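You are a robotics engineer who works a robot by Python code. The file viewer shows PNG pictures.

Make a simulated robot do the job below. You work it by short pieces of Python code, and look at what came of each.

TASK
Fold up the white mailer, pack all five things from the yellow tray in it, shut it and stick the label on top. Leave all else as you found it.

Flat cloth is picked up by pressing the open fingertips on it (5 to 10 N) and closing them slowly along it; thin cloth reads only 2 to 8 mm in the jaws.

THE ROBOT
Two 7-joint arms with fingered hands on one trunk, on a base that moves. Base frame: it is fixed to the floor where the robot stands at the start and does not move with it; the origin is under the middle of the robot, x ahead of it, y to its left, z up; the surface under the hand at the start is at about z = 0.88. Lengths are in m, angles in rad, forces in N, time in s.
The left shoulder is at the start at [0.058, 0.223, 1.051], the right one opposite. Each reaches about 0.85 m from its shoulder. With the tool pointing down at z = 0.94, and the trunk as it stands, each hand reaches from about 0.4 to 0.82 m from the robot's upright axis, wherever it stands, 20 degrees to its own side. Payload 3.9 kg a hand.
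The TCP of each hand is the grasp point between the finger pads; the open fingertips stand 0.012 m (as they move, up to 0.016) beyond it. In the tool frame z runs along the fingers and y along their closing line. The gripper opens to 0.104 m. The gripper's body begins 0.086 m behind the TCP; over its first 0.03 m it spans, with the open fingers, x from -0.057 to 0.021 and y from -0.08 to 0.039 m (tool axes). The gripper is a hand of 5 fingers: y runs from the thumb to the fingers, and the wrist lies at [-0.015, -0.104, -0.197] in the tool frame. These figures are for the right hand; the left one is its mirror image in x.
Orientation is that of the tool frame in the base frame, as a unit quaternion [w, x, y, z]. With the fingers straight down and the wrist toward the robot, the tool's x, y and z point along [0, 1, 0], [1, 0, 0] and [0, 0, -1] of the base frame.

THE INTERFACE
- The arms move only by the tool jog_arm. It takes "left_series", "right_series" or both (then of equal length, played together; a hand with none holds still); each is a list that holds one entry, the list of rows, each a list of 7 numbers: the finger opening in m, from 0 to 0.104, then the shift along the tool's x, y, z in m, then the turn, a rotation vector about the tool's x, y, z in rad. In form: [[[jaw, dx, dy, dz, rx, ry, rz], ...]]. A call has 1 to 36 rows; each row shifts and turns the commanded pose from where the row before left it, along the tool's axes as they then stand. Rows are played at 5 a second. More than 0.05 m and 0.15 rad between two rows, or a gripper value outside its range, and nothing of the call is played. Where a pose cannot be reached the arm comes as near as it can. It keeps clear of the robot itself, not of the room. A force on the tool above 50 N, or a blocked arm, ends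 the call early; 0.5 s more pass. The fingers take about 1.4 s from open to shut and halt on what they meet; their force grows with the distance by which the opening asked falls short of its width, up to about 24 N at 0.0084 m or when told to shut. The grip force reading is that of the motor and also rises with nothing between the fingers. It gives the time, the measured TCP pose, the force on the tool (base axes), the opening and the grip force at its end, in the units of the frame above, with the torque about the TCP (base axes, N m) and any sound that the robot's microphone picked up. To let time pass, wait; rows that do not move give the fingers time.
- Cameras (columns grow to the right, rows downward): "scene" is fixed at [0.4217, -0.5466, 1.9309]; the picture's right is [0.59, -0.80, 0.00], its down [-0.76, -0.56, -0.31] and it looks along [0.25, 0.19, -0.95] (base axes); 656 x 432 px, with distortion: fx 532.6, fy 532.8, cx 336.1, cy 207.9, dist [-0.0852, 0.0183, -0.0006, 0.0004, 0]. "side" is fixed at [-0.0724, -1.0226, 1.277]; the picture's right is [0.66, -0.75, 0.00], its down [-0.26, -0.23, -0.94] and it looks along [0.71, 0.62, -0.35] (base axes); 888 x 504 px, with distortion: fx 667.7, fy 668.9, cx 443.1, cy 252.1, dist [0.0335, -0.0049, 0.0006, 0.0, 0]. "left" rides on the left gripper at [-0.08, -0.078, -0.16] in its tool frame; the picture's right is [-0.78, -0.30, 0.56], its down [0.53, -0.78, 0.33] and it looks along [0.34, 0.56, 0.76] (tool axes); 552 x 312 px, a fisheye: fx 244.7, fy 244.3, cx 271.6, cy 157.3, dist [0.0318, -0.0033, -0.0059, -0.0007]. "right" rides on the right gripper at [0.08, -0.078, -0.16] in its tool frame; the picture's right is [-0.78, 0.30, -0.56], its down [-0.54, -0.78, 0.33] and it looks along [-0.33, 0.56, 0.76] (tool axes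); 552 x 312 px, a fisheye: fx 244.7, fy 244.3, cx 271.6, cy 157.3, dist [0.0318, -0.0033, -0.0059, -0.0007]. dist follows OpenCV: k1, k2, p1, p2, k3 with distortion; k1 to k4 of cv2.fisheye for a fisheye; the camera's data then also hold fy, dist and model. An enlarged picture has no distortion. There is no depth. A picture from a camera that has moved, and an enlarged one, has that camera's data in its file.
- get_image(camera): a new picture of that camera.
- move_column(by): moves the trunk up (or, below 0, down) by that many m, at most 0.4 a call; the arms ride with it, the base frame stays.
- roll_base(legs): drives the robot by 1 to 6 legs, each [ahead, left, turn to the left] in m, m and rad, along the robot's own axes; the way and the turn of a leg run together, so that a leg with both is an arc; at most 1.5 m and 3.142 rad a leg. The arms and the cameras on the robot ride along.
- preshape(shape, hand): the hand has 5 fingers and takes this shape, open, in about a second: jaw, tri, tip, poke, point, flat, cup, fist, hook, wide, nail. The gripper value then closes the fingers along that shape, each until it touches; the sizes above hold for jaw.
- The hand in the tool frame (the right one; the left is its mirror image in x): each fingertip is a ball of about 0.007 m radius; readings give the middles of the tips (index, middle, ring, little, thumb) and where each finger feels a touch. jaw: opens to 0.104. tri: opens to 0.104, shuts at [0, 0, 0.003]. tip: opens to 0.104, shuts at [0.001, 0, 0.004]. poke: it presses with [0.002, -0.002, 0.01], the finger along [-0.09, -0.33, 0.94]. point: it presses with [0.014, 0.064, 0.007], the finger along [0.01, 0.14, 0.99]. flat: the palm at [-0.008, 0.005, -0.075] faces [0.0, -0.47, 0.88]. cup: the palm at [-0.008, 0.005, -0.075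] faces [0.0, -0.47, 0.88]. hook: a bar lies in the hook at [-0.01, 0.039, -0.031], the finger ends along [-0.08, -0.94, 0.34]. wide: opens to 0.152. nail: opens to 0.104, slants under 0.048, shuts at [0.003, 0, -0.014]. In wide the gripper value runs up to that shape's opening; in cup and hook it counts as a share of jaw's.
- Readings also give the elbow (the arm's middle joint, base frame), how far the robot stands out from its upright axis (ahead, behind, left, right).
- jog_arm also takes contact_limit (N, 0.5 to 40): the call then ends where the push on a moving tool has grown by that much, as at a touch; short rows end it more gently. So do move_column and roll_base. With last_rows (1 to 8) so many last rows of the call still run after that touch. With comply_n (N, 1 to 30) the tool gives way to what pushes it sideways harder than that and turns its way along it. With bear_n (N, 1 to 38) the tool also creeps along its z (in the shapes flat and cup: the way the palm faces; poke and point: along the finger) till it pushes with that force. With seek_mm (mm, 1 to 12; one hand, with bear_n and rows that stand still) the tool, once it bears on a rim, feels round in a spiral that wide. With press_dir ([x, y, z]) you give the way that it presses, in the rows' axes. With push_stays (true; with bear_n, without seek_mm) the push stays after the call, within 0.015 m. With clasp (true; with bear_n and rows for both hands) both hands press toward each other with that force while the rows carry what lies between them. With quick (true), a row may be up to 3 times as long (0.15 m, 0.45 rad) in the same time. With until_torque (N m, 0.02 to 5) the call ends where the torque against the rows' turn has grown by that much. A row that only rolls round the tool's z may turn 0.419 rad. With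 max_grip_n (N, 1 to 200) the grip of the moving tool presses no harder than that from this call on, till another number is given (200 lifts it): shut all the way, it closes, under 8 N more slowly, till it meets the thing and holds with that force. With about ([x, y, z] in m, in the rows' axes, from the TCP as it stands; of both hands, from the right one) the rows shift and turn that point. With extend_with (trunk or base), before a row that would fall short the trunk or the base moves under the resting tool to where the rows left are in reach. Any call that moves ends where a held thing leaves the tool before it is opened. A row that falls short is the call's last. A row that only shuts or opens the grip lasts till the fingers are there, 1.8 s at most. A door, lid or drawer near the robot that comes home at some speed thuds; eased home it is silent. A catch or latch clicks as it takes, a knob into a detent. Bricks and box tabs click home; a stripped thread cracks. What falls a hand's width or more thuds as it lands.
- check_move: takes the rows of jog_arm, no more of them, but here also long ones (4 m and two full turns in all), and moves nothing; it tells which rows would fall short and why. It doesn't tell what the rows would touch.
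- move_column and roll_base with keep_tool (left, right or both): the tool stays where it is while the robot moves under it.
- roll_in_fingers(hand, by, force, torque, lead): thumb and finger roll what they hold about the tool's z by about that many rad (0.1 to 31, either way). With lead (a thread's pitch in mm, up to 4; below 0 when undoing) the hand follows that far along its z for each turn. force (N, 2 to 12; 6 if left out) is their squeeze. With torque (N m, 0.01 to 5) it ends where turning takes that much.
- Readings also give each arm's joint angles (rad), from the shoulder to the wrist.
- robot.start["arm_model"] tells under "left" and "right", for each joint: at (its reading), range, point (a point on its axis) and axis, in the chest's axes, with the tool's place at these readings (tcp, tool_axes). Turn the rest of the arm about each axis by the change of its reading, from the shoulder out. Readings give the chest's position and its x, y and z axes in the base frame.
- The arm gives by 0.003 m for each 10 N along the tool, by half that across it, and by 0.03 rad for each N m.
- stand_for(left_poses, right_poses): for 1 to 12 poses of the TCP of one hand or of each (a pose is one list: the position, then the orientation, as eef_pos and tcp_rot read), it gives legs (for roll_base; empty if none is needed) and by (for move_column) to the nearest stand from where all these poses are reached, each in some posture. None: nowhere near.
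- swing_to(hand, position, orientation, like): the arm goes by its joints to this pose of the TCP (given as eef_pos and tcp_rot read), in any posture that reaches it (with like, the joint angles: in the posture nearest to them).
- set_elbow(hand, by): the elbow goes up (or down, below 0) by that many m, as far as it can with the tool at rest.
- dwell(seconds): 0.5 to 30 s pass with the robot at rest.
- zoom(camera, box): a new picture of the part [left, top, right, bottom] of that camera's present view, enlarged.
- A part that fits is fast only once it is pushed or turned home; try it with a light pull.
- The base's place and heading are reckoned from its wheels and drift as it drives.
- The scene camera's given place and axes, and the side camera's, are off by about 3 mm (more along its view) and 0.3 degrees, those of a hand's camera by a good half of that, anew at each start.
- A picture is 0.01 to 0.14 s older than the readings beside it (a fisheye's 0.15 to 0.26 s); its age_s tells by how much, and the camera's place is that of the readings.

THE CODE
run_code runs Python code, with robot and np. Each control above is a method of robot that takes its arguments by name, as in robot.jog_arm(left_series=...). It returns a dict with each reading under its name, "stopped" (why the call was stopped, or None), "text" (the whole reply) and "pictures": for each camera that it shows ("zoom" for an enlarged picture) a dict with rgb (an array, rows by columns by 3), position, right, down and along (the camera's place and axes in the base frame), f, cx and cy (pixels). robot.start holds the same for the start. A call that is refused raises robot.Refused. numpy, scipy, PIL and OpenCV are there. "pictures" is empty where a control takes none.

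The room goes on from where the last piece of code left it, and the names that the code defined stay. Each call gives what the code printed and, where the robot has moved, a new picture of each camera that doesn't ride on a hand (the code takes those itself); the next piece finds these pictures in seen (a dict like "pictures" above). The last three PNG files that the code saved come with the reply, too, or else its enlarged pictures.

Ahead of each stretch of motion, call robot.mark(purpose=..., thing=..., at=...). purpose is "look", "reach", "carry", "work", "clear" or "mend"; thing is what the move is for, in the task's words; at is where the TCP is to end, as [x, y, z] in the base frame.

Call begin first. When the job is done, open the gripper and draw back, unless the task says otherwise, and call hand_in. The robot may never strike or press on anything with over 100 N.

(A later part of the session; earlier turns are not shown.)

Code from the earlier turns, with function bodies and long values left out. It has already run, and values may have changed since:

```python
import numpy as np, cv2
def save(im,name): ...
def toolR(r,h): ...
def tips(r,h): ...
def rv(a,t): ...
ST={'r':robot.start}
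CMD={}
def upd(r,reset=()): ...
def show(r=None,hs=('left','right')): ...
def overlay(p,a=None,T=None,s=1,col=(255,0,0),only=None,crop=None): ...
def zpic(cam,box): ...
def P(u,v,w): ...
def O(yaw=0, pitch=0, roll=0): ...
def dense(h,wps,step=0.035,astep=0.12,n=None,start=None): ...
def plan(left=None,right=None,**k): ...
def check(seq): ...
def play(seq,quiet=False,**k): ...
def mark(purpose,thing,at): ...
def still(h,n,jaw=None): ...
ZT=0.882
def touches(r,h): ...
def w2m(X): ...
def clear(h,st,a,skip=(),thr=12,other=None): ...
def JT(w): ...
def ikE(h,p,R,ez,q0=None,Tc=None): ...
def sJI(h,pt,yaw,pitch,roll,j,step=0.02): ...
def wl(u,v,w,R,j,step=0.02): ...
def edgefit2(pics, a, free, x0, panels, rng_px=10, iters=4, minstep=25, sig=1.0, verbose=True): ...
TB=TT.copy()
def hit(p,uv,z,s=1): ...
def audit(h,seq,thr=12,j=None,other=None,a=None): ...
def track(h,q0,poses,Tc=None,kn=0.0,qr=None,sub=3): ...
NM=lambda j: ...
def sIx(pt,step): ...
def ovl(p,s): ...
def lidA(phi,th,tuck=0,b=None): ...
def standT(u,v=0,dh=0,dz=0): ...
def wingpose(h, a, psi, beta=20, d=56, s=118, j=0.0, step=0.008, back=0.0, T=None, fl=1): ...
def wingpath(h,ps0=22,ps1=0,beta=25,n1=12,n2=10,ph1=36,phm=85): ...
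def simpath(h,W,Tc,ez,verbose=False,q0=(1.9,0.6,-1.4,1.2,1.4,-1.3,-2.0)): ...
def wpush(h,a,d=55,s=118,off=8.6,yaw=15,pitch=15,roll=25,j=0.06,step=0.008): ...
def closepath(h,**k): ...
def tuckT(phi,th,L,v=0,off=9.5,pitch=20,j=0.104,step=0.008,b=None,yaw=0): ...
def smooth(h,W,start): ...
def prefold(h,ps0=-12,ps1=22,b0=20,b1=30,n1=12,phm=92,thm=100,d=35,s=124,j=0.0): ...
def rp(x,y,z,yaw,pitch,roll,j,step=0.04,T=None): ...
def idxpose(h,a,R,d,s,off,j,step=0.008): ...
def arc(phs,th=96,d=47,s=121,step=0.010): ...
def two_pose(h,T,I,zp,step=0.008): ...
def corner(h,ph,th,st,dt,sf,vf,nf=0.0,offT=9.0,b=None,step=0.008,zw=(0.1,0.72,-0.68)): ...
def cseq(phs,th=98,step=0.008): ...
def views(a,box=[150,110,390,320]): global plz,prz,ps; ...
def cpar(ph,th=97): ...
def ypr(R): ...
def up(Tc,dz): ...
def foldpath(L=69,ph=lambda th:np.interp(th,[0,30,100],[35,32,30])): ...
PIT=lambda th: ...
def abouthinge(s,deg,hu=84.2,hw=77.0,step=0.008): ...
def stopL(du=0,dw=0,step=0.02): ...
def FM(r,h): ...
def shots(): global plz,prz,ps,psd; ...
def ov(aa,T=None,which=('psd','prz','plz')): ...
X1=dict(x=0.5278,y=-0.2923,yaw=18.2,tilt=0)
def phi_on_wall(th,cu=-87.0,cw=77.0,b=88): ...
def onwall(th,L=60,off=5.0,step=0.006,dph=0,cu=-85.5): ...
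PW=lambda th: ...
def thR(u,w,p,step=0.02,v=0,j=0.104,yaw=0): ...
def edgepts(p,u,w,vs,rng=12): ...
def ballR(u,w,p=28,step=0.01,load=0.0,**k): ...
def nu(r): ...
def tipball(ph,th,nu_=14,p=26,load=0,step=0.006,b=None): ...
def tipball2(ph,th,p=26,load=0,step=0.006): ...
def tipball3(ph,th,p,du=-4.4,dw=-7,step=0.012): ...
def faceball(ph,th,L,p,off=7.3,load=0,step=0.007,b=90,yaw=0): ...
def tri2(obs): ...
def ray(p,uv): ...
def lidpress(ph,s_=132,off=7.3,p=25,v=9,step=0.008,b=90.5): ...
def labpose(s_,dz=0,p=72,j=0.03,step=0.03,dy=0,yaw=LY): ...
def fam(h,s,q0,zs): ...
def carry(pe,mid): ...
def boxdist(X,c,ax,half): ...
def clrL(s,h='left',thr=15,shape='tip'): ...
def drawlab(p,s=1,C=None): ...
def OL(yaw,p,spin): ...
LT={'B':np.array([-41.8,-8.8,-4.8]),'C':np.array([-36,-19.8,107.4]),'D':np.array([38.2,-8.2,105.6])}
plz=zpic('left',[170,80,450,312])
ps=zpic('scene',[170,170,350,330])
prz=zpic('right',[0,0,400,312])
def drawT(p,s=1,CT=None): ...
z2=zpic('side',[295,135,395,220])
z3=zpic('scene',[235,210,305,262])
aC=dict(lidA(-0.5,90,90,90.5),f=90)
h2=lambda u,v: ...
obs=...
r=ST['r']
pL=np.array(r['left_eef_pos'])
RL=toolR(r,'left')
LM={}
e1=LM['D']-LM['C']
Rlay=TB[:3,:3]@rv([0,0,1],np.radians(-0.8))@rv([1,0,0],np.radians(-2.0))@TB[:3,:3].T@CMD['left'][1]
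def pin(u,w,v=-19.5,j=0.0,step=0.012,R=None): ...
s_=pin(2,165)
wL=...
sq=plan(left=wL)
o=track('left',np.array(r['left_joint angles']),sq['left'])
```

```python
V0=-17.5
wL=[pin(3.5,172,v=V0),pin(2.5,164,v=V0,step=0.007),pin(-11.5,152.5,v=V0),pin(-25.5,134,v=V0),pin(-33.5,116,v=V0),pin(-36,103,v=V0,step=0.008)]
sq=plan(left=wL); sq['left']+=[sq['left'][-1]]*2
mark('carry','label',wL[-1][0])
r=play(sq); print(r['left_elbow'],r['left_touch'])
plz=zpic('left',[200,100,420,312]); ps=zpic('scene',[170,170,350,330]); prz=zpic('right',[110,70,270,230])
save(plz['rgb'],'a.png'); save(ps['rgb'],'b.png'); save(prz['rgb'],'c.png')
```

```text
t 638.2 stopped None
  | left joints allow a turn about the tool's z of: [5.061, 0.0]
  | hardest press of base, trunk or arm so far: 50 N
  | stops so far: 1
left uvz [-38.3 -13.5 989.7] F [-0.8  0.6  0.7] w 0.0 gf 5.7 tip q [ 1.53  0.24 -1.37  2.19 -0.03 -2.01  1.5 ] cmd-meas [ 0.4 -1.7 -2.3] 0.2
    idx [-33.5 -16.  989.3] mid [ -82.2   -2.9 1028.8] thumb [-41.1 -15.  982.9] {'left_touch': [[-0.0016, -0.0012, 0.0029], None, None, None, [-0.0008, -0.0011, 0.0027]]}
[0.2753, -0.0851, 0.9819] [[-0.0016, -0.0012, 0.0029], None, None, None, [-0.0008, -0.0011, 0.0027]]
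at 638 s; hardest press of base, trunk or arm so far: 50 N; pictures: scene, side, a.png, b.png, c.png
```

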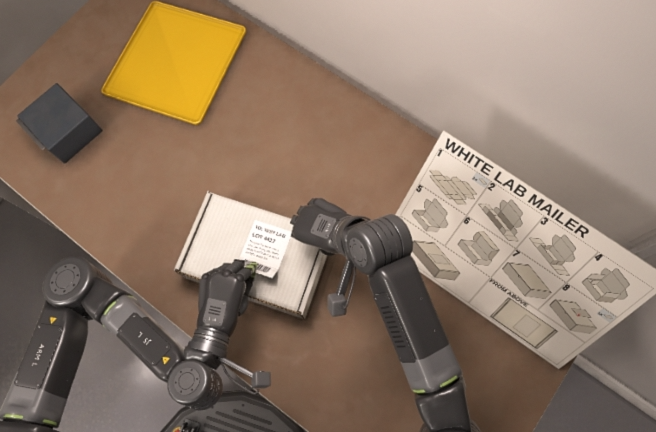

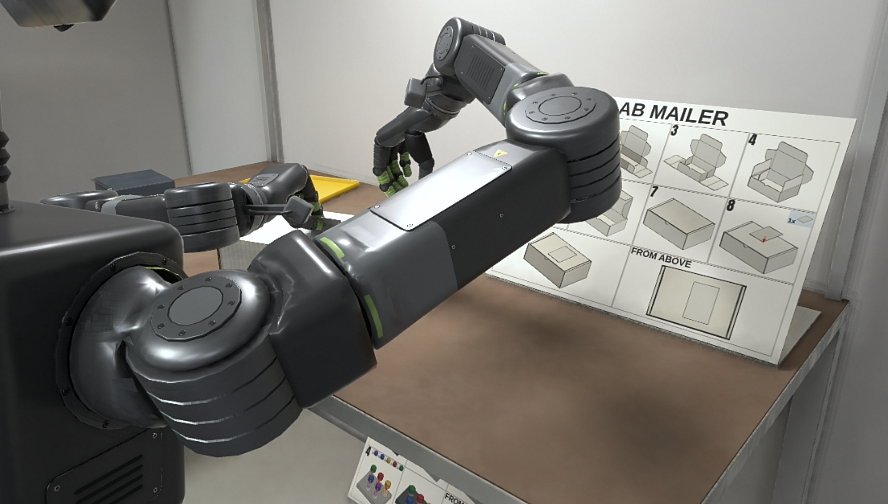

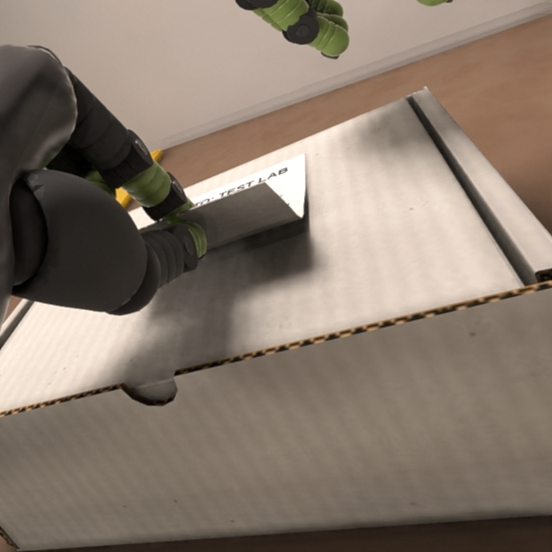

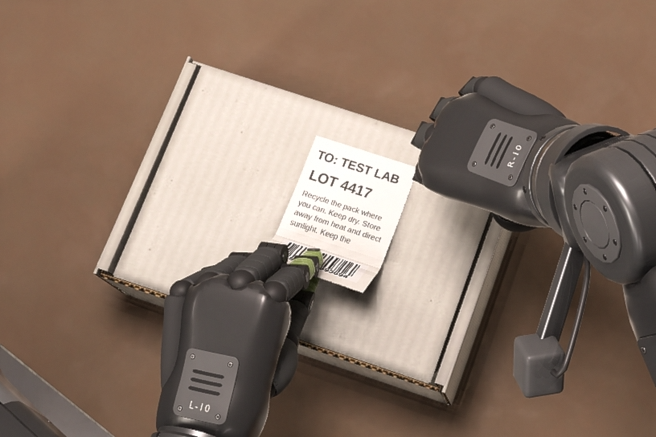

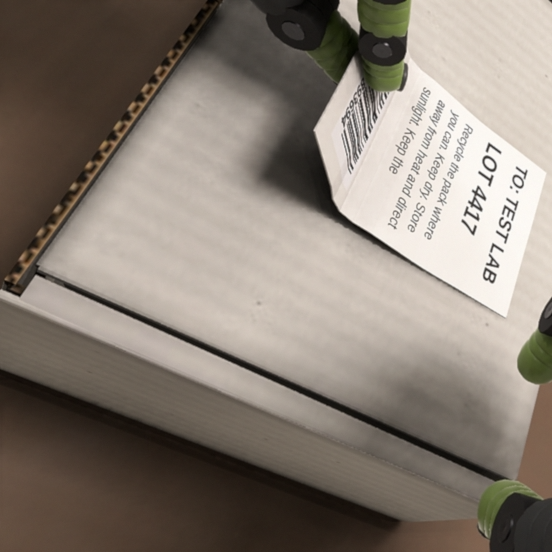

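```python
print([np.round(w2m(hit(ps,uv,ZT+0.078)[None])[0],1) for uv in ((316,136),(411,166))])
RP=O(86,2.5,-7)
def prs(u,w,step=0.02): return wl(u,-20,w,RP,0.03,step)
wR=[wl(41,-50,118,RP,0.03,0.03),prs(42,100,0.025),prs(42,92,0.008)]
sq=plan(right=wR)
print(clear('right',wR[-1],aC,thr=15,other=CMD['left']))
mark('work','label',prs(42,89)[0])
r=play(sq,quiet=True)
r=play(still('right',7),bear_n=7,push_stays=True); print(touches(r,'right'),FM(r,'right'))
plz=zpic('left',[200,100,420,312]); prz=zpic('right',[150,100,350,300])
save(plz['rgb'],'a.png'); save(prz['rgb'],'c.png')
```

```text
[array([56. , 18.9, 78. ]), array([ 55.4, -52.1,  78. ])]
[('thumb', 'lid', 3), ('fing', 'b', 13), ('fing', 'lid', 3)]
t 641.6 stopped None
  | right joints allow a turn about the tool's z of: [3.316, -0.873]
  | hardest press of base, trunk or arm so far: 50 N
  | stops so far: 1
right uvz [ 41.2 -18.7 973.5] F [-0.9 -0.5  7.7] w 0.0298 gf 0.1 jaw q [ 2.01  0.4  -1.65  1.24  2.16 -1.07 -0.77] cmd-meas [0. 0. 0.] 0.0
    idx [ 37.8   3.3 969. ] mid [ 54.    3.1 972.2] thumb [ 39.3 -41.4 970. ] {'right_touch': [None, None, None, None, [0.0024, -0.0264, 0.0121]]}
{'th': [38.5, -44.5, 78.2]} [-0.76 -0.28  5.84]
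at 642 s; hardest press of base, trunk or arm so far: 50 N; pictures: scene, side, a.png, c.png
```

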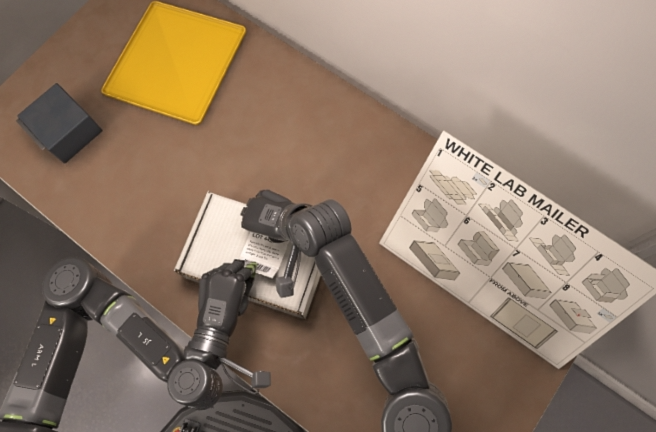

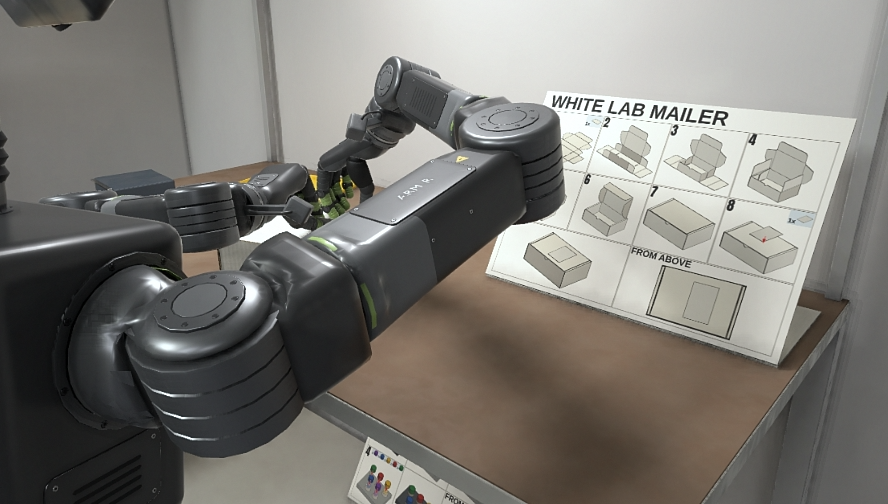

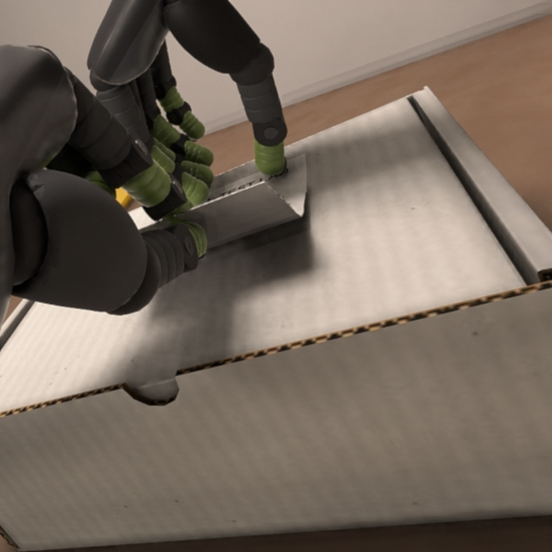

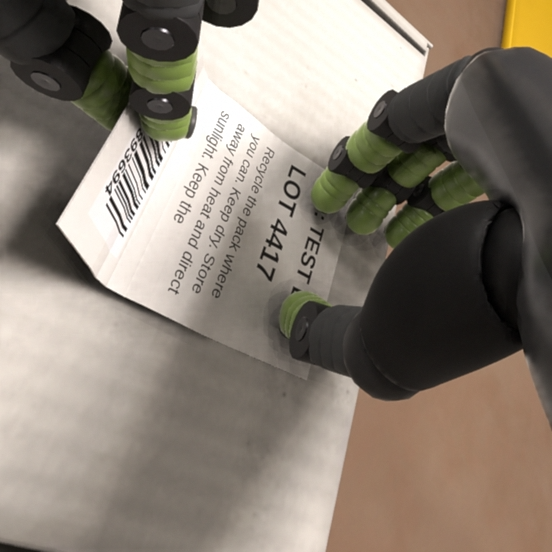

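```python
endL=wl(-125,175,200,O(-22,32,0),0.09,0.04)
wL=[pin(-37,106,v=V0,j=0.012,step=0.003),pin(-41,111,v=V0,j=0.026,step=0.004),pin(-70,116,v=V0,j=0.03,step=0.012),wl(-100,40,160,OL(-8,39,-4),0.05,0.035),endL]
sq=plan(left=wL)
print(audit('left',sq,thr=12,a=aC,other=CMD['right']))
o=track('left',np.array(ST['r']['left_joint angles']),sq['left']); print([np.round(x[1],2).tolist() for x in o[::3]],np.round(o[-1][0],2),max(x[2] for x in o))
c=check(sq)
if 'every row' in c['text']:
    mark('clear','label',endL[0])
    r=play(sq); show(r,('right',)); print(r['left_elbow'])
    ps=zpic('scene',[170,170,350,330]); prz=zpic('right',[130,80,350,300])
    save(ps['rgb'],'a.png'); save(prz['rgb'],'c.png')
```

```text
{}
[[0.28, -0.09, 0.98], [0.28, -0.09, 0.99], [0.26, -0.04, 1.02], [0.13, 0.06, 1.02]] [ 1.44  1.09 -0.49  2.48  1.17 -1.43  0.87] 0.026961877132290032
11 rows; left hand would fall short: row 8, 9, 10, 11 (row 8: the arm would meet the robot's body; short by 0.012 m and 0.035 rad; another posture of the arm reaches the last pose; with extend_with the robot looks for a place from which the rows are in reach)
left fingertips at the last pose, as now bent (base frame): [[0.358, -0.167, 1.082], [0.321, -0.153, 1.132], [0.317, -0.137, 1.137], [0.314, -0.124, 1.14], [0.349, -0.165, 1.077]]
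at 642 s; hardest press of base, trunk or arm so far: 50 N; pictures: scene, side
```

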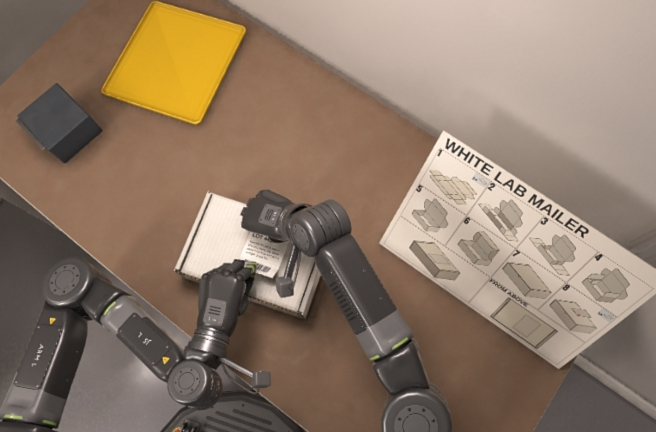

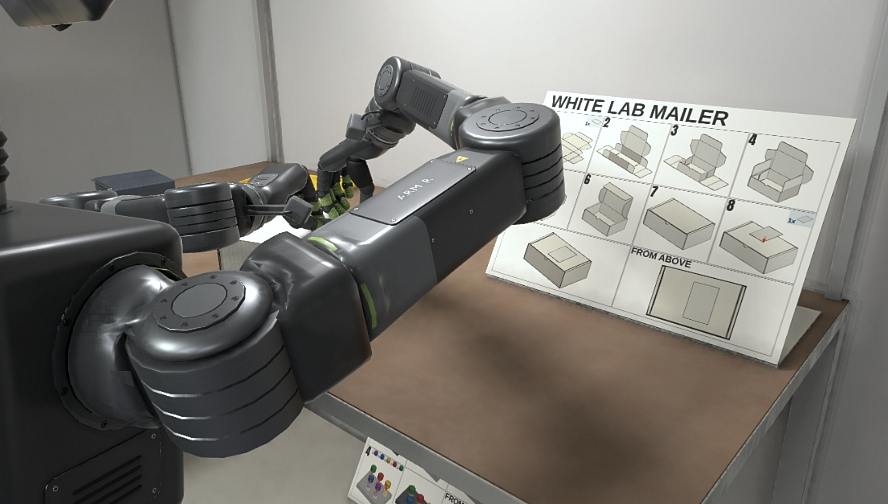

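```python
endL=wl(-50,235,200,O(-24,26,0),0.09,0.04)
wL=[pin(-37,106,v=V0,j=0.012,step=0.003),pin(-41,111,v=V0,j=0.026,step=0.004),pin(-66,116,v=V0,j=0.03,step=0.012),wl(-72,45,160,OL(-9,36,-4),0.05,0.035),endL]
sq=plan(left=wL)
print(audit('left',sq,thr=12,a=aC,other=CMD['right']))
o=track('left',np.array(ST['r']['left_joint angles']),sq['left']); print([np.round(x[1],2).tolist() for x in o[::3]],np.round(o[-1][0],2),max(x[2] for x in o))
c=check(sq)
if 'every row' in c['text']:
    mark('clear','label',endL[0])
    r=play(sq); show(r,('right',)); print(r['left_elbow'])
    ps=zpic('scene',[170,170,350,330]); prz=zpic('right',[130,80,350,300])
    save(ps['rgb'],'a.png'); save(prz['rgb'],'c.png')
```

```text
{}
[[0.28, -0.09, 0.98], [0.28, -0.09, 0.99], [0.24, -0.02, 1.01], [0.13, 0.06, 1.01]] [ 1.4   1.12 -0.52  2.13  1.3  -1.31  0.49] 0.023956250277011096
12 rows; left hand would fall short: row 8, 9, 10, 11, 12 (row 8: the arm would meet the robot's body; short by 0.006 m and 0.017 rad; another posture of the arm reaches the last pose; with extend_with the robot looks for a place from which the rows are in reach)
left fingertips at the last pose, as now bent (base frame): [[0.41, -0.086, 1.081], [0.38, -0.072, 1.135], [0.376, -0.056, 1.141], [0.374, -0.043, 1.144], [0.401, -0.084, 1.078]]
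at 642 s; hardest press of base, trunk or arm so far: 50 N; pictures: scene, side
```

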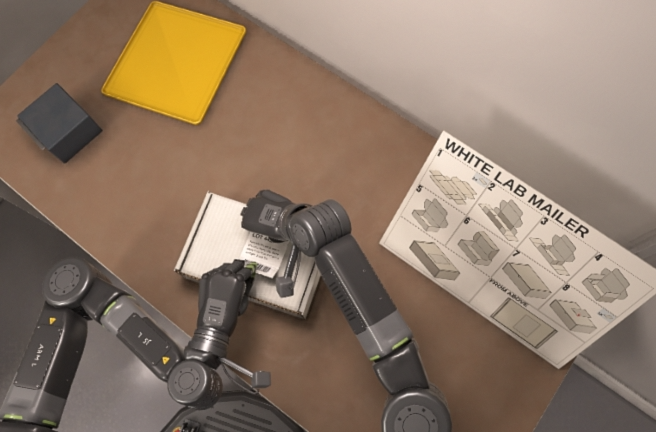

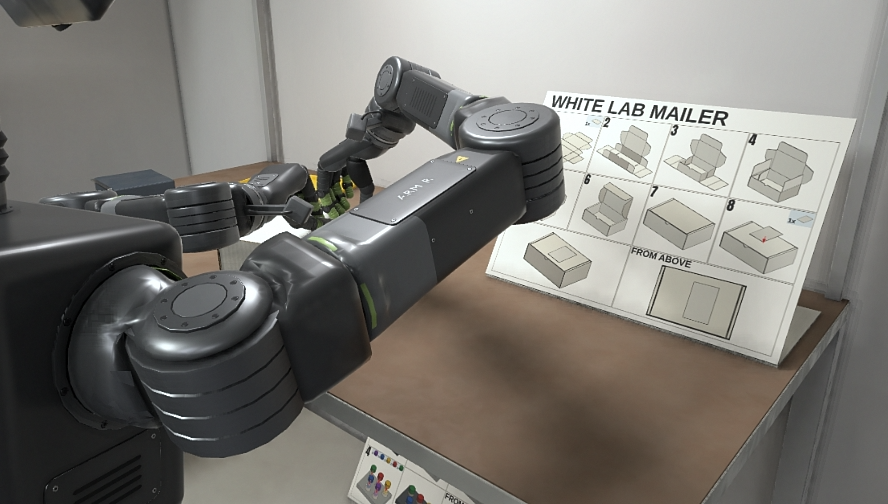

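```python
endL=wl(15,240,220,O(-24,26,0),0.09,0.04)
wL=[pin(-37,106,v=V0,j=0.012,step=0.003),pin(-41,111,v=V0,j=0.026,step=0.004),pin(-63,116,v=V0,j=0.03,step=0.012),wl(-55,35,165,OL(-6,37,-5),0.045,0.035),wl(-15,140,205,OL(-16,30,-2),0.07,0.04),endL]
sq=plan(left=wL)
print(audit('left',sq,thr=14,a=aC,other=CMD['right']))
o=track('left',np.array(ST['r']['left_joint angles']),sq['left']); print([round(x[0][3],2) for x in o],np.round(o[-1][0],2),max(x[2] for x in o))
c=check(sq)
if 'every row' in c['text']:
    mark('clear','label',endL[0])
    r=play(sq); show(r,('right',)); print(r['left_elbow'])
    ps=zpic('scene',[170,170,350,330]); prz=zpic('right',[130,80,350,300])
    save(ps['rgb'],'a.png'); save(prz['rgb'],'c.png')
```

```text
{('thumb', 'f'): (13, 0), ('thumb', 'lid'): (14, 0)}
[np.float64(2.17), np.float64(2.18), np.float64(2.18), np.float64(2.22), np.float64(2.25), np.float64(2.29), np.float64(2.3), np.float64(2.29), np.float64(2.24), np.float64(2.17), np.float64(2.09), np.float64(1.99), np.float64(1.88)] [ 1.52  0.97 -0.62  1.88  1.25 -1.32  0.35] 0.021825976839649402
13 rows; every row is in reach
left fingertips at the last pose, as now bent (base frame): [[0.47, -0.061, 1.101], [0.44, -0.047, 1.156], [0.436, -0.031, 1.161], [0.434, -0.018, 1.164], [0.461, -0.059, 1.098]]
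t 645.0 stopped None
  | left joints allow a turn about the tool's z of: [2.967, -3.142]
  | hardest press of base, trunk or arm so far: 50 N
  | stops so far: 1
left uvz [  13.9  244.3 1103.4] F [ 0.3  0.2 -0.1] w 0.0923 gf 0.0 tip q [ 1.31  0.58 -0.1   1.87  0.96 -1.73  0.14] cmd-meas [ 1.1 -4.3 -1.4] 0.1
    idx [  58.2  223.9 1122.3] mid [  -5.4  262.6 1143.9] thumb [ -38.6  266.5 1076.3] {'left_touch': [None, None, None, None, [-0.0009, -0.0554, 0.0023]]}
t 645.0 stopped None
  | left joints allow a turn about the tool's z of: [2.967, -3.142]
  | hardest press of base, trunk or arm so far: 50 N
  | stops so far: 1
right uvz [ 40.3 -17.3 972.4] F [-1.2 -1.7  7.4] w 0.0297 gf 0.1 jaw q [ 2.01  0.4  -1.65  1.24  2.16 -1.07 -0.77] cmd-meas [ 0.9 -1.5  1.1] 0.1
    idx [ 36.9   4.7 967.8] mid [ 53.1   4.5 971. ] thumb [ 39.2 -41.6 968.6] {'right_touch': [None, None, None, None, [0.0034, -0.0282, 0.0121]]}
[0.1879, 0.0087, 0.9532]
at 645 s; hardest press of base, trunk or arm so far: 50 N; pictures: scene, side, a.png, c.png
```

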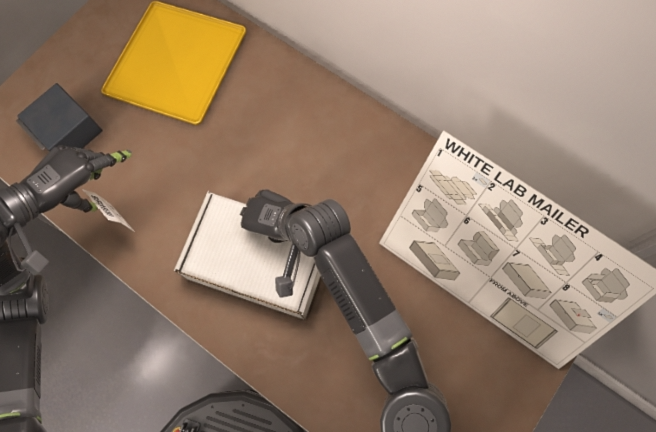

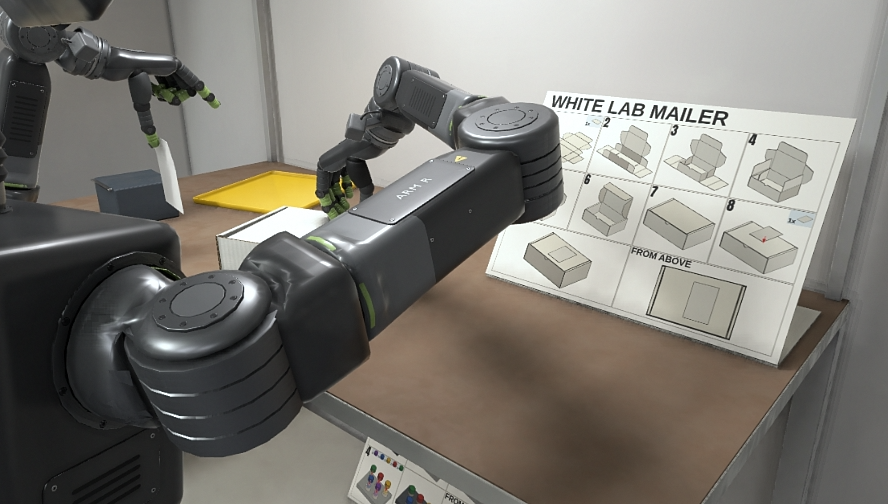

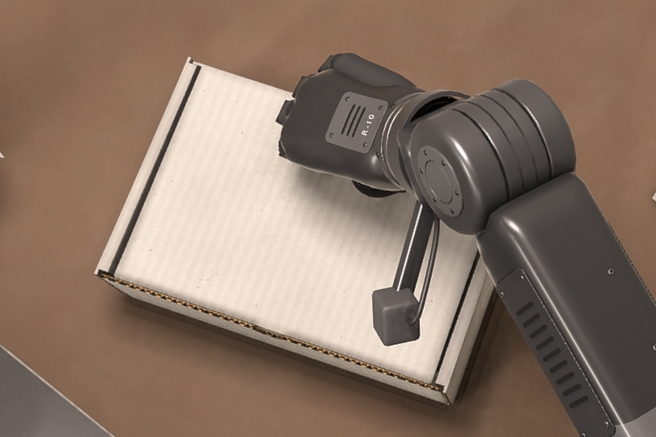

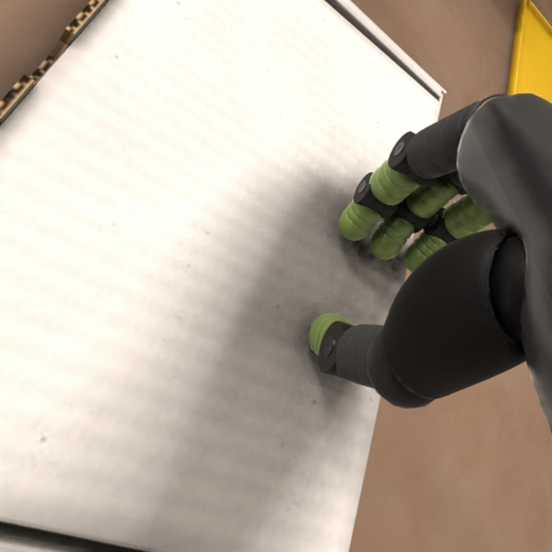

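```python
r=ST['r']; print(r['left_fingertips'],r['left_touch']); print(r['text'][:300])
z1=zpic('side',[120,115,210,225]); z2=zpic('scene',[55,175,145,240]); z3=zpic('left',[200,170,400,312])
save(z1['rgb'],'a.png'); save(z2['rgb'],'b.png'); save(z3['rgb'],'c.png')
```

```text
[[-0.0007, 0.0521, 0.0043], [0.0088, -0.0048, -0.0474], [0.0247, -0.0066, -0.0552], [0.036, -0.0082, -0.062], [-0.001, -0.0631, -0.0005]] [None, None, None, None, [-0.0009, -0.0554, 0.0023]]
clock: 645.0
left_eef_pos: [0.4647, -0.0559, 1.1034]
left_tcp_rot: [0.167, 0.723, 0.654, 0.15]
left_contact_force: [0.2, 0.3, -0.1]
left_wrist_torque: [-0.02, 0.02, -0.02]
left_gripper_width: 0.0923
left_gripper_force: 0.0
left_shape: tip
left_fingertips: [[-0.0007, 0.0521, 0.0043], [0.0088, -0.0048
at 646 s; hardest press of base, trunk or arm so far: 50 N; pictures: a.png, b.png, c.png
```

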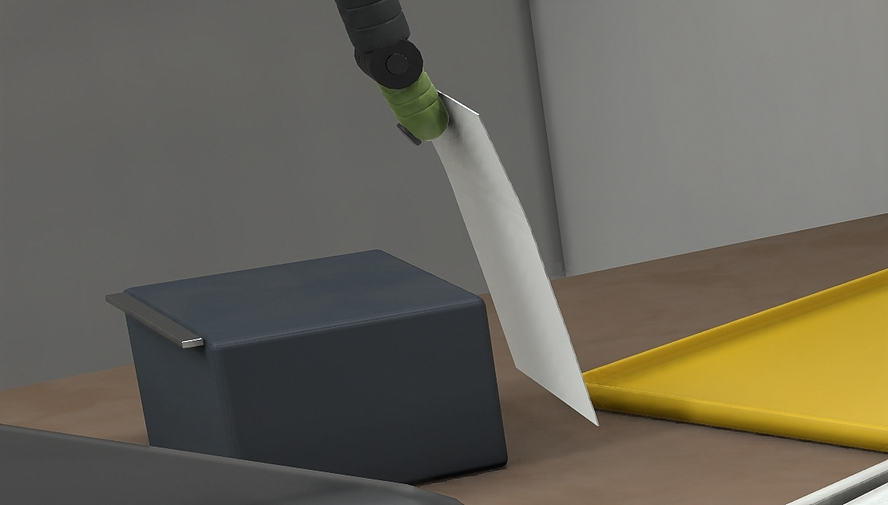

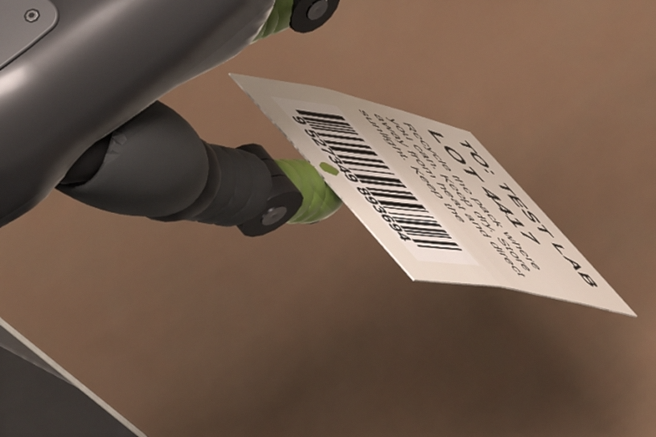

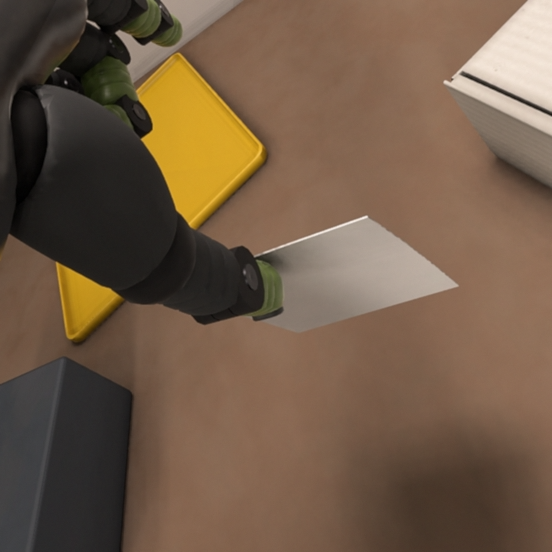

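```python
r=ST['r']; qL=np.array(r['left_joint angles']); qR=np.array(r['right_joint angles'])
pL=np.array(r['left_eef_pos']); RL=toolR(r,'left')
obs={'A':[(z2,(229,73)),(z1,(438,91))],'B':[(z2,(414,280)),(z1,(479,114)),(z3,(367,217))],'C':[(z2,(637,316)),(z1,(599,426)),(z3,(458,286))],'D':[(z2,(472,133)),(z1,(517,368)),(z3,(299,332))]}
for k,ob in obs.items():
    X,e=tri2(ob); print(k,e,np.round(RL.T@(X-pL)*1000,1), np.round(RL.T@(X-pL)*1000-np.array(r['left_fingertips'][4])*1000,1))
JS=0.014
abv=[P(-10,-14,195),Rlay,JS,0.035]
wL=[wl(5,130,225,OL(-14,31,-3),0.045,0.04),abv]
sL=dense('left',wL)
for dz in (0,0.08):
    q0=qL if dz==0 else ikE('left',CMD['left'][0],CMD['left'][1],r['left_elbow'][2]+dz,qL)[0]
    o=track('left',q0,sL+dense('left',[pin(-36,103,v=V0)],start=sL[-1])); print(dz,[np.round(x[1],2).tolist() for x in o[::3]],np.round(o[-1][0],2),np.round(o[-1][1],3),max(x[2] for x in o))
JFs=np.array([[6,57,3.5],[-11.3,58,3.9],[-27,59,0.7]])/1000
for roll in (0,3,6):
    s_=sJI('right',P(4,-28,85),88,15,roll,0.104); print(roll,np.round(w2m(s_[0]+JFs@s_[1].T),1).tolist(),np.round(w2m(s_[0]+s_[1]@JT(.104))),clear('right',s_,aC,thr=15,other=pin(-36,103,v=V0,j=JS)))
```

```text
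A [np.float64(6.7), np.float64(6.7)] [ 33.7 -37.6   7.1] [34.7 25.5  7.6]
B [np.float64(0.4), np.float64(0.5), np.float64(0.6)] [-43.5 -46.2  -0.5] [-42.5  16.9  -0. ]
C [np.float64(1.6), np.float64(2.8), np.float64(4.1)] [-38.7 -67.6 111. ] [-37.7  -4.5 111.5]
D [np.float64(1.3), np.float64(3.2), np.float64(4.2)] [ 36.1 -60.6 109.3] [ 37.1   2.5 109.8]
0 [[0.21, -0.01, 0.95], [0.26, -0.07, 0.95], [0.29, -0.14, 0.95], [0.28, -0.14, 0.92], [0.27, -0.13, 0.9]] [ 1.2   0.12 -1.11  2.17 -0.35 -1.92  1.12] [ 0.259 -0.128  0.888] 3.188872858294072e-16
0.08 [[0.11, 0.07, 1.04], [0.21, 0.01, 1.05], [0.28, -0.08, 1.05], [0.28, -0.08, 1.03], [0.28, -0.08, 1.01]] [ 1.57  0.24 -1.42  2.17  0.01 -2.    1.57] [ 0.28  -0.082  0.998] 4.1540741810552243e-16
0 [[3.9, -29.8, 84.0], [21.3, -29.3, 83.9], [37.0, -29.7, 87.2]] [   6. -143.   54.] [('thumb', 'efr', 13), ('thumb', 'ebr', 11), ('thumb', 'or', 8), ('thumb', 'ir', 14), ('fing', 'lid', -1)]
3 [[3.9, -29.8, 84.0], [21.2, -29.1, 83.0], [37.0, -29.3, 85.6]] [   6. -143.   54.] [('thumb', 'efr', 13), ('thumb', 'ebr', 11), ('thumb', 'or', 8), ('thumb', 'ir', 14), ('fing', 'lid', -1)]
6 [[3.9, -29.8, 84.0], [21.1, -28.9, 82.1], [37.0, -28.9, 83.9]] [   6. -142.   54.] [('thumb', 'efr', 13), ('thumb', 'ebr', 11), ('thumb', 'or', 8), ('thumb', 'ir', 14), ('fing', 'lid', -2)]
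at 646 s; hardest press of base, trunk or arm so far: 50 N; pictures: none, as the robot has not moved
```

```python
mark('mend','label',abv[0])
r=upd(robot.set_elbow(hand='left',by=0.09),['right']); print(r['left_elbow'],r['stopped'])
hov=sJI('right',P(4,-98,122),88,15,0,0.104,0.02)
wR=[[CMD['right'][0]+[0,0,0.03],CMD['right'][1],0.035,0.015],wl(25,-100,135,O(87,8,-4),0.07,0.03),hov]
sq=plan(left=wL,right=wR); print(len(sq['left']),audit('right',sq,thr=10,a=aC,other=sq['left'][-1]))
o=track('left',np.array(r['left_joint angles']),sq['left']); print([np.round(x[1],2).tolist() for x in o[::3]],np.round(o[-1][0],2))
o=track('right',np.array(r['right_joint angles']),sq['right']); print([np.round(x[1],2).tolist() for x in o[::3]],np.round(o[-1][0],2))
c=check(sq)
if 'every row' in c['text']:
    for h in sq: sq[h]+=[sq[h][-1]]*3
    r=play(sq); upd(r,['right']); print(r['left_elbow'],r['left_touch'],r['left_fingertips'])
    z2=zpic('side',[295,135,395,220]); z3=zpic('scene',[225,205,305,265]); plz=zpic('left',[230,150,380,290])
    save(z2['rgb'],'a.png'); save(np.clip((z3['rgb'].astype(float)-150)*2.4,0,255).astype(np.uint8),'b.png'); save(plz['rgb'],'c.png')
```

```text
[0.0792, 0.08, 1.0408] None
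9 {('palm', 'HAND-index'): (9, 1)}
[[0.1, 0.07, 1.04], [0.18, 0.04, 1.05], [0.25, -0.03, 1.06]] [ 1.75  0.23 -1.26  2.05  0.21 -1.93  1.46]
[[0.45, -0.67, 1.14], [0.45, -0.7, 1.14], [0.44, -0.77, 1.11]] [ 1.91  0.78 -1.5   1.3   2.41 -1.28 -1.04]
9 rows; every row is in reach
left fingertips at the last pose, as now bent (base frame): [[0.557, -0.288, 1.112], [0.484, -0.31, 1.108], [0.47, -0.298, 1.109], [0.46, -0.29, 1.112], [0.492, -0.326, 1.041]]
right fingertips at the last pose, as now bent (base frame): [[0.571, -0.419, 0.988], [0.587, -0.414, 0.989], [0.603, -0.41, 0.991], [0.619, -0.407, 1.004], [0.589, -0.459, 0.978]]
t 651.2 stopped None
  | left joints allow a turn about the tool's z of: [4.538, -1.222]
  | right joints allow a turn about the tool's z of: [4.014, -1.047]
  | hardest press of base, trunk or arm so far: 50 N
  | stops so far: 1
left uvz [ -12.1  -13.6 1079.1] F [0.2 0.  0.5] w 0.0579 gf 5.5 tip q [ 1.74  0.25 -1.24  2.07  0.22 -1.94  1.45] cmd-meas [ 2.1 -0.4 -2.1] 0.3
    idx [  15.5   -8.7 1100.6] mid [ -55.9   -2.9 1117.7] thumb [ -35.   -19.8 1051.5] {'left_touch': [None, None, None, None, [-0.0017, -0.0287, 0.0024]]}
right uvz [   7.9 -157.1  986.7] F [ 0.3 -0.4  0. ] w 0.0962 gf 0.1 jaw q [ 1.88  0.78 -1.48  1.33  2.38 -1.26 -1.02] cmd-meas [0.1 1.2 4.9] 0.4
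    idx [   3.5 -101.4  999.2] mid [ 21.2 -99.4 998.7] thumb [   6.2 -213.   969.8] {}
[0.2847, -0.0784, 1.0562] [None, None, None, None, [-0.0017, -0.0287, 0.0024]] [[-0.0002, 0.0351, 0.004], [0.009, -0.0025, -0.0587], [0.0245, -0.0037, -0.0648], [0.0375, -0.0061, -0.0712], [-0.0006, -0.0362, 0.0036]]
at 652 s; hardest press of base, trunk or arm so far: 50 N; pictures: scene, side, a.png, b.png, c.png
```

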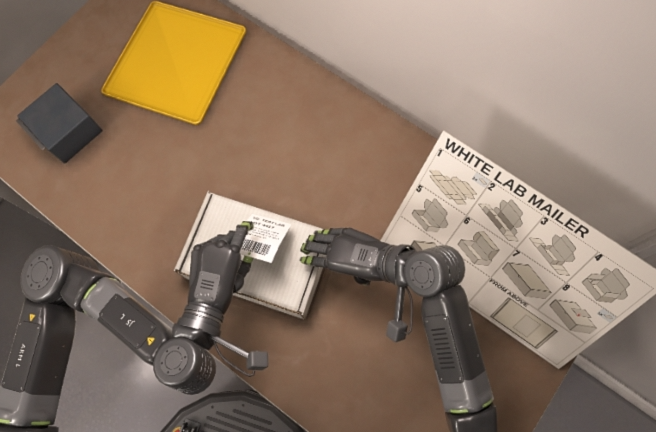

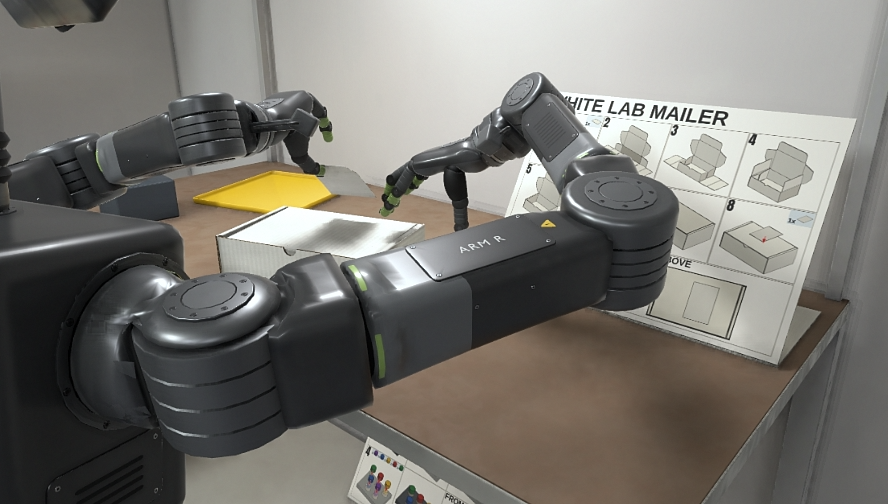

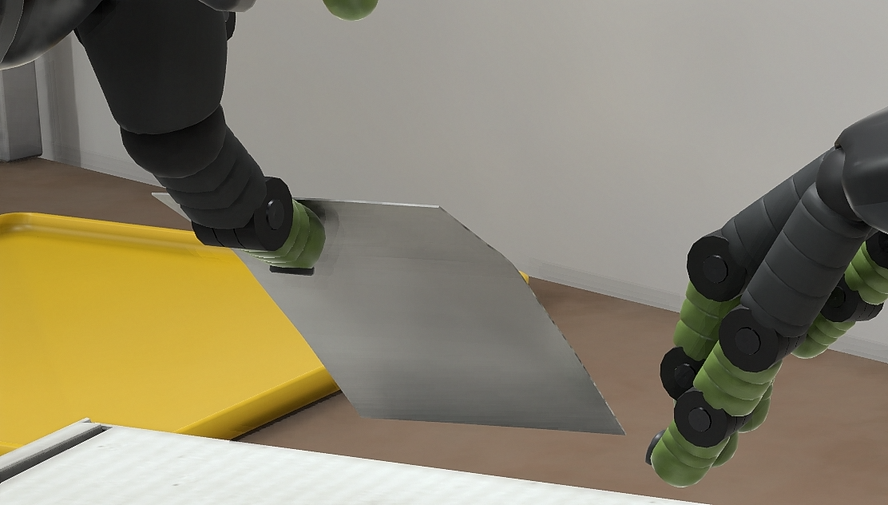

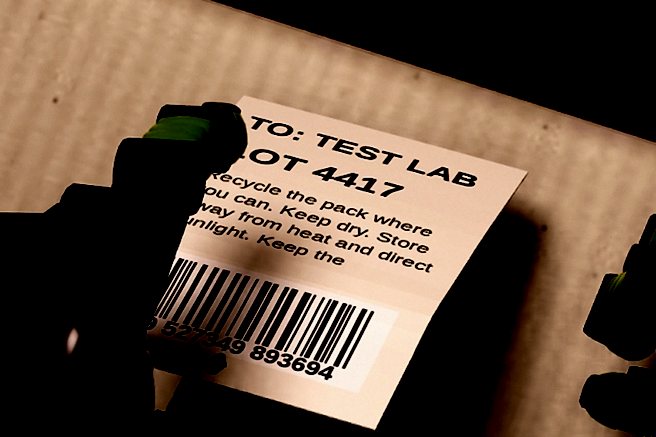

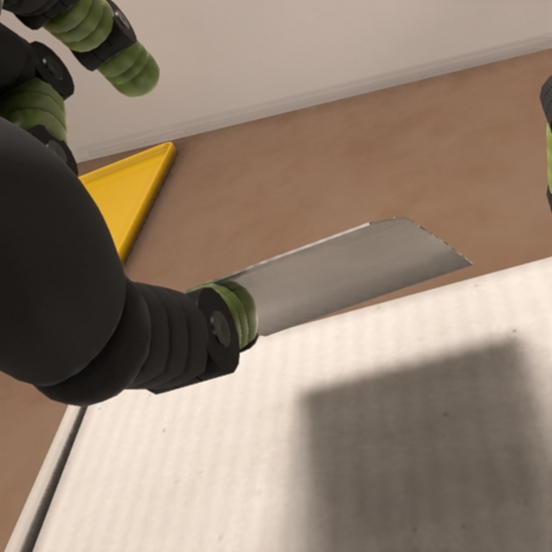

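```python
r=upd(robot.dwell(seconds=0.5)); print(r['left_gripper_width'],r['left_gripper_force'],r['left_fingertips'][4],r['left_touch'][4])
pL=np.array(r['left_eef_pos']); RL=toolR(r,'left')
obs={'B':[(z3,(376,430)),(z2,(440,207)),(plz,(368,222))],'C':[(z3,(527,171)),(z2,(625,434)),(plz,(472,264))],'D':[(z3,(245,96)),(z2,(360,416))],'H1':[(z3,(431,319)),(z2,(511,261))]}
for k,ob in obs.items():
    X,e=tri2(ob); LM[k]=w2m(X[None])[0]; LT[k]=RL.T@(X-pL)*1000; print(k,np.round(LM[k],1),e,np.round(LT[k],1))
e1=LM['D']-LM['C']; print('far edge',np.round(e1,1),'yaw',np.degrees(np.arctan2(-e1[0],e1[1])),'roll',np.degrees(np.arcsin(e1[2]/np.linalg.norm(e1))))
print(np.round(w2m(tips(r,'left')),1)[[0,4]],touches(r,'left'))
z2b=zpic('side',[295,135,395,220]); print(np.abs(z2b['rgb'].astype(float)-z2['rgb']).mean()); save(z2b['rgb'],'a.png')
```

```text
0.0132 0.0 [0.0, -0.014, 0.0029] [-0.0005, -0.0078, 0.001]
B [-32.1 -59.7 181. ] [np.float64(0.4), np.float64(1.2), np.float64(1.5)] [-41.8 -32.2  -1. ]
C [ 55.6 -59.2 102.1] [np.float64(0.2), np.float64(1.1), np.float64(1.2)] [-37.9 -25.1 116.7]
D [53.6 17.9 98.1] [np.float64(0.6), np.float64(0.6)] [ 38.9 -17.7 115.2]
H1 [ 1.000e-01 -5.900e+01  1.595e+02] [np.float64(0.1), np.float64(0.1)] [-40.9 -24.4  36.9]
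far edge [-2. 77. -4.] yaw 1.5085549064795942 roll -2.9846569199640967
[[  0.9 -11.4 204. ]
 [-19.8 -15.7 185.3]] {'th': [-16.8, -15.2, 191.1]}
13.799932358100675
at 655 s; hardest press of base, trunk or arm so far: 50 N; pictures: scene, side, a.png
```

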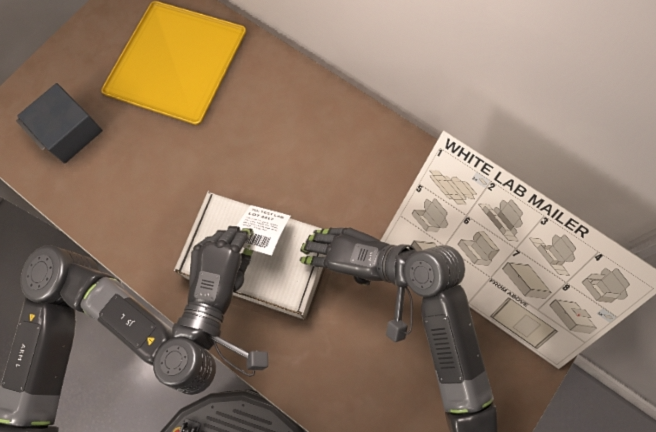

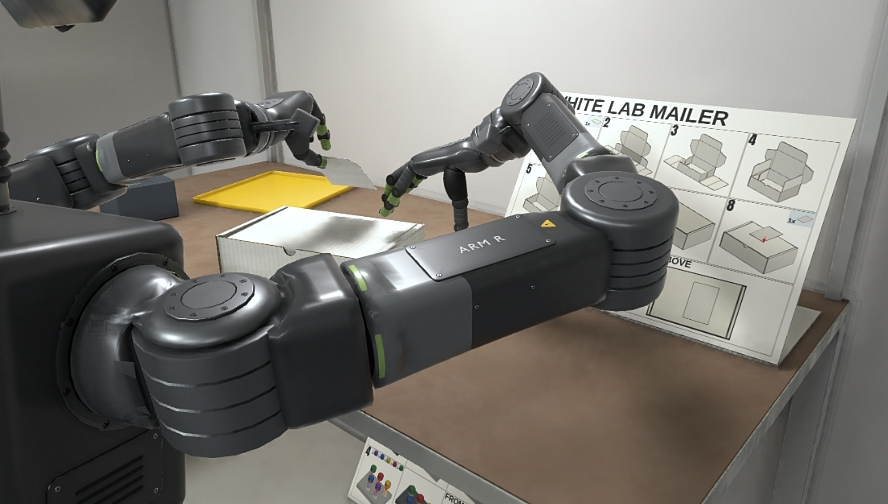

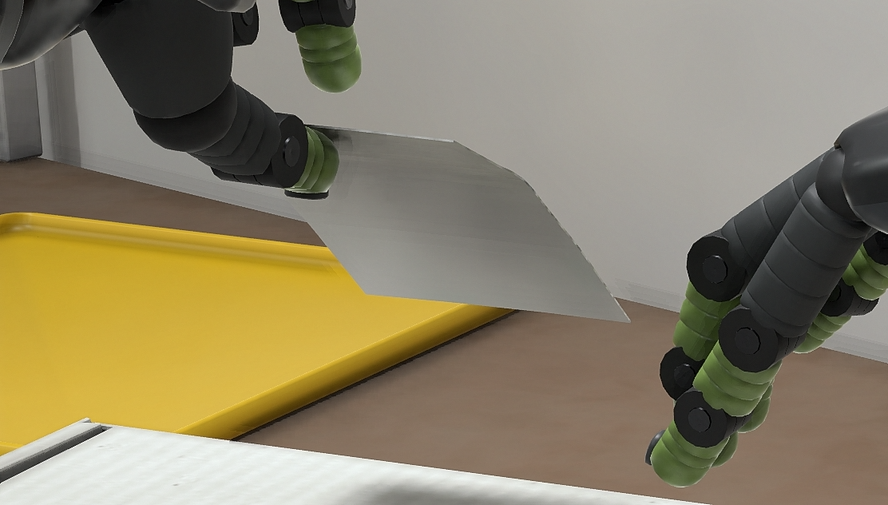

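```python
z2=zpic('side',[295,135,395,220]); z3=zpic('scene',[225,195,305,262]); plz=zpic('left',[230,150,380,290]); prz=zpic('right',[100,20,300,220])
save(np.clip((z3['rgb'].astype(float)-150)*2.4,0,255).astype(np.uint8),'a.png'); save(plz['rgb'],'b.png'); save(prz['rgb'],'c.png')
```

```text
at 658 s; hardest press of base, trunk or arm so far: 50 N; pictures: a.png, b.png, c.png
```

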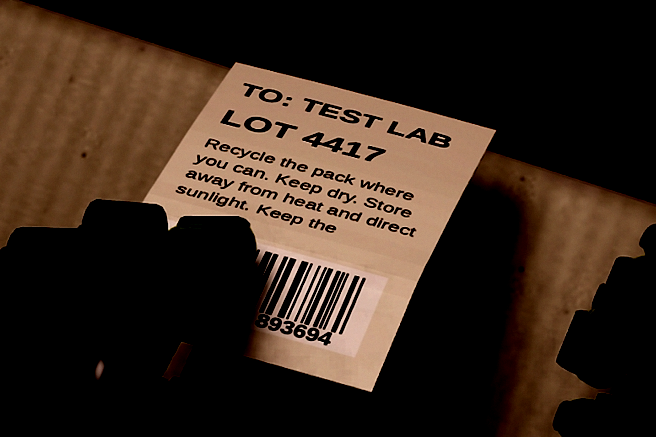

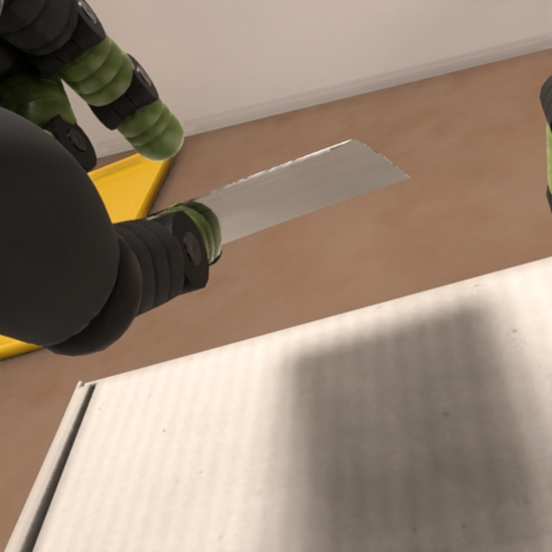

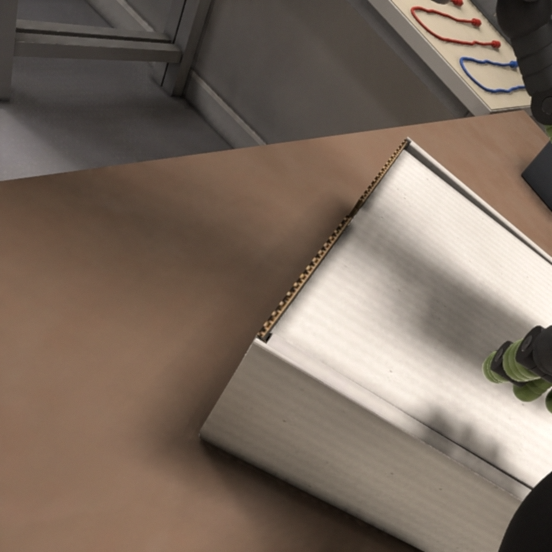

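```python
r=ST['r']; pL=np.array(r['left_eef_pos']); RL=toolR(r,'left')
obs={'B':[(z3,(372,391)),(z2,(455,141))],'C':[(z3,(496,130)),(z2,(630,322)),(plz,(410,178))],'D':[(z3,(236,62)),(z2,(366,294))],'H1':[(z3,(416,283)),(z2,(525,182))]}
for k,ob in obs.items():
    X,e=tri2(ob); LM[k]=w2m(X[None])[0]; LT[k]=RL.T@(X-pL)*1000; print(k,np.round(LM[k],1),e,np.round(LT[k],1))
e1=LM['D']-LM['C']; print('far edge',np.round(e1,1),'yaw',np.degrees(np.arctan2(-e1[0],e1[1])),'roll',np.degrees(np.arcsin(e1[2]/np.linalg.norm(e1))))
TH=w2m(tips(r,'left'))[4]; print('thumb',np.round(TH,1)); d1=LM['H1']-LM['B']; print('slope1',np.degrees(np.arctan2(-d1[2],d1[0])),np.linalg.norm(d1))
print('far mid - thumb',np.round((LM['C']+LM['D'])/2-TH,1),'near edge - thumb',np.round(LM['B']+e1/2-TH,1))
```

```text
B [-20.  -57.1 192.4] [np.float64(0.1), np.float64(0.1)] [-41.8 -15.5  -0.6]
C [ 73.1 -52.  127.4] [np.float64(0.5), np.float64(1.7), np.float64(2.0)] [-35.6   5.8 110.8]
D [ 69.9  24.3 126.2] [np.float64(0.3), np.float64(0.3)] [ 40.2  14.3 106.5]
H1 [ 13.9 -55.4 175.3] [np.float64(0.5), np.float64(0.5)] [-40.5  -3.1  35.3]
far edge [-3.2 76.3 -1.1] yaw 2.3822614392164154 roll -0.8431322041505588
thumb [-19.8 -15.7 185.3]
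slope1 26.702999557162215 38.02004446152829
far mid - thumb [ 91.3   1.9 -58.5] near edge - thumb [-1.8 -3.2  6.5]
at 658 s; hardest press of base, trunk or arm so far: 50 N; pictures: none, as the robot has not moved
```

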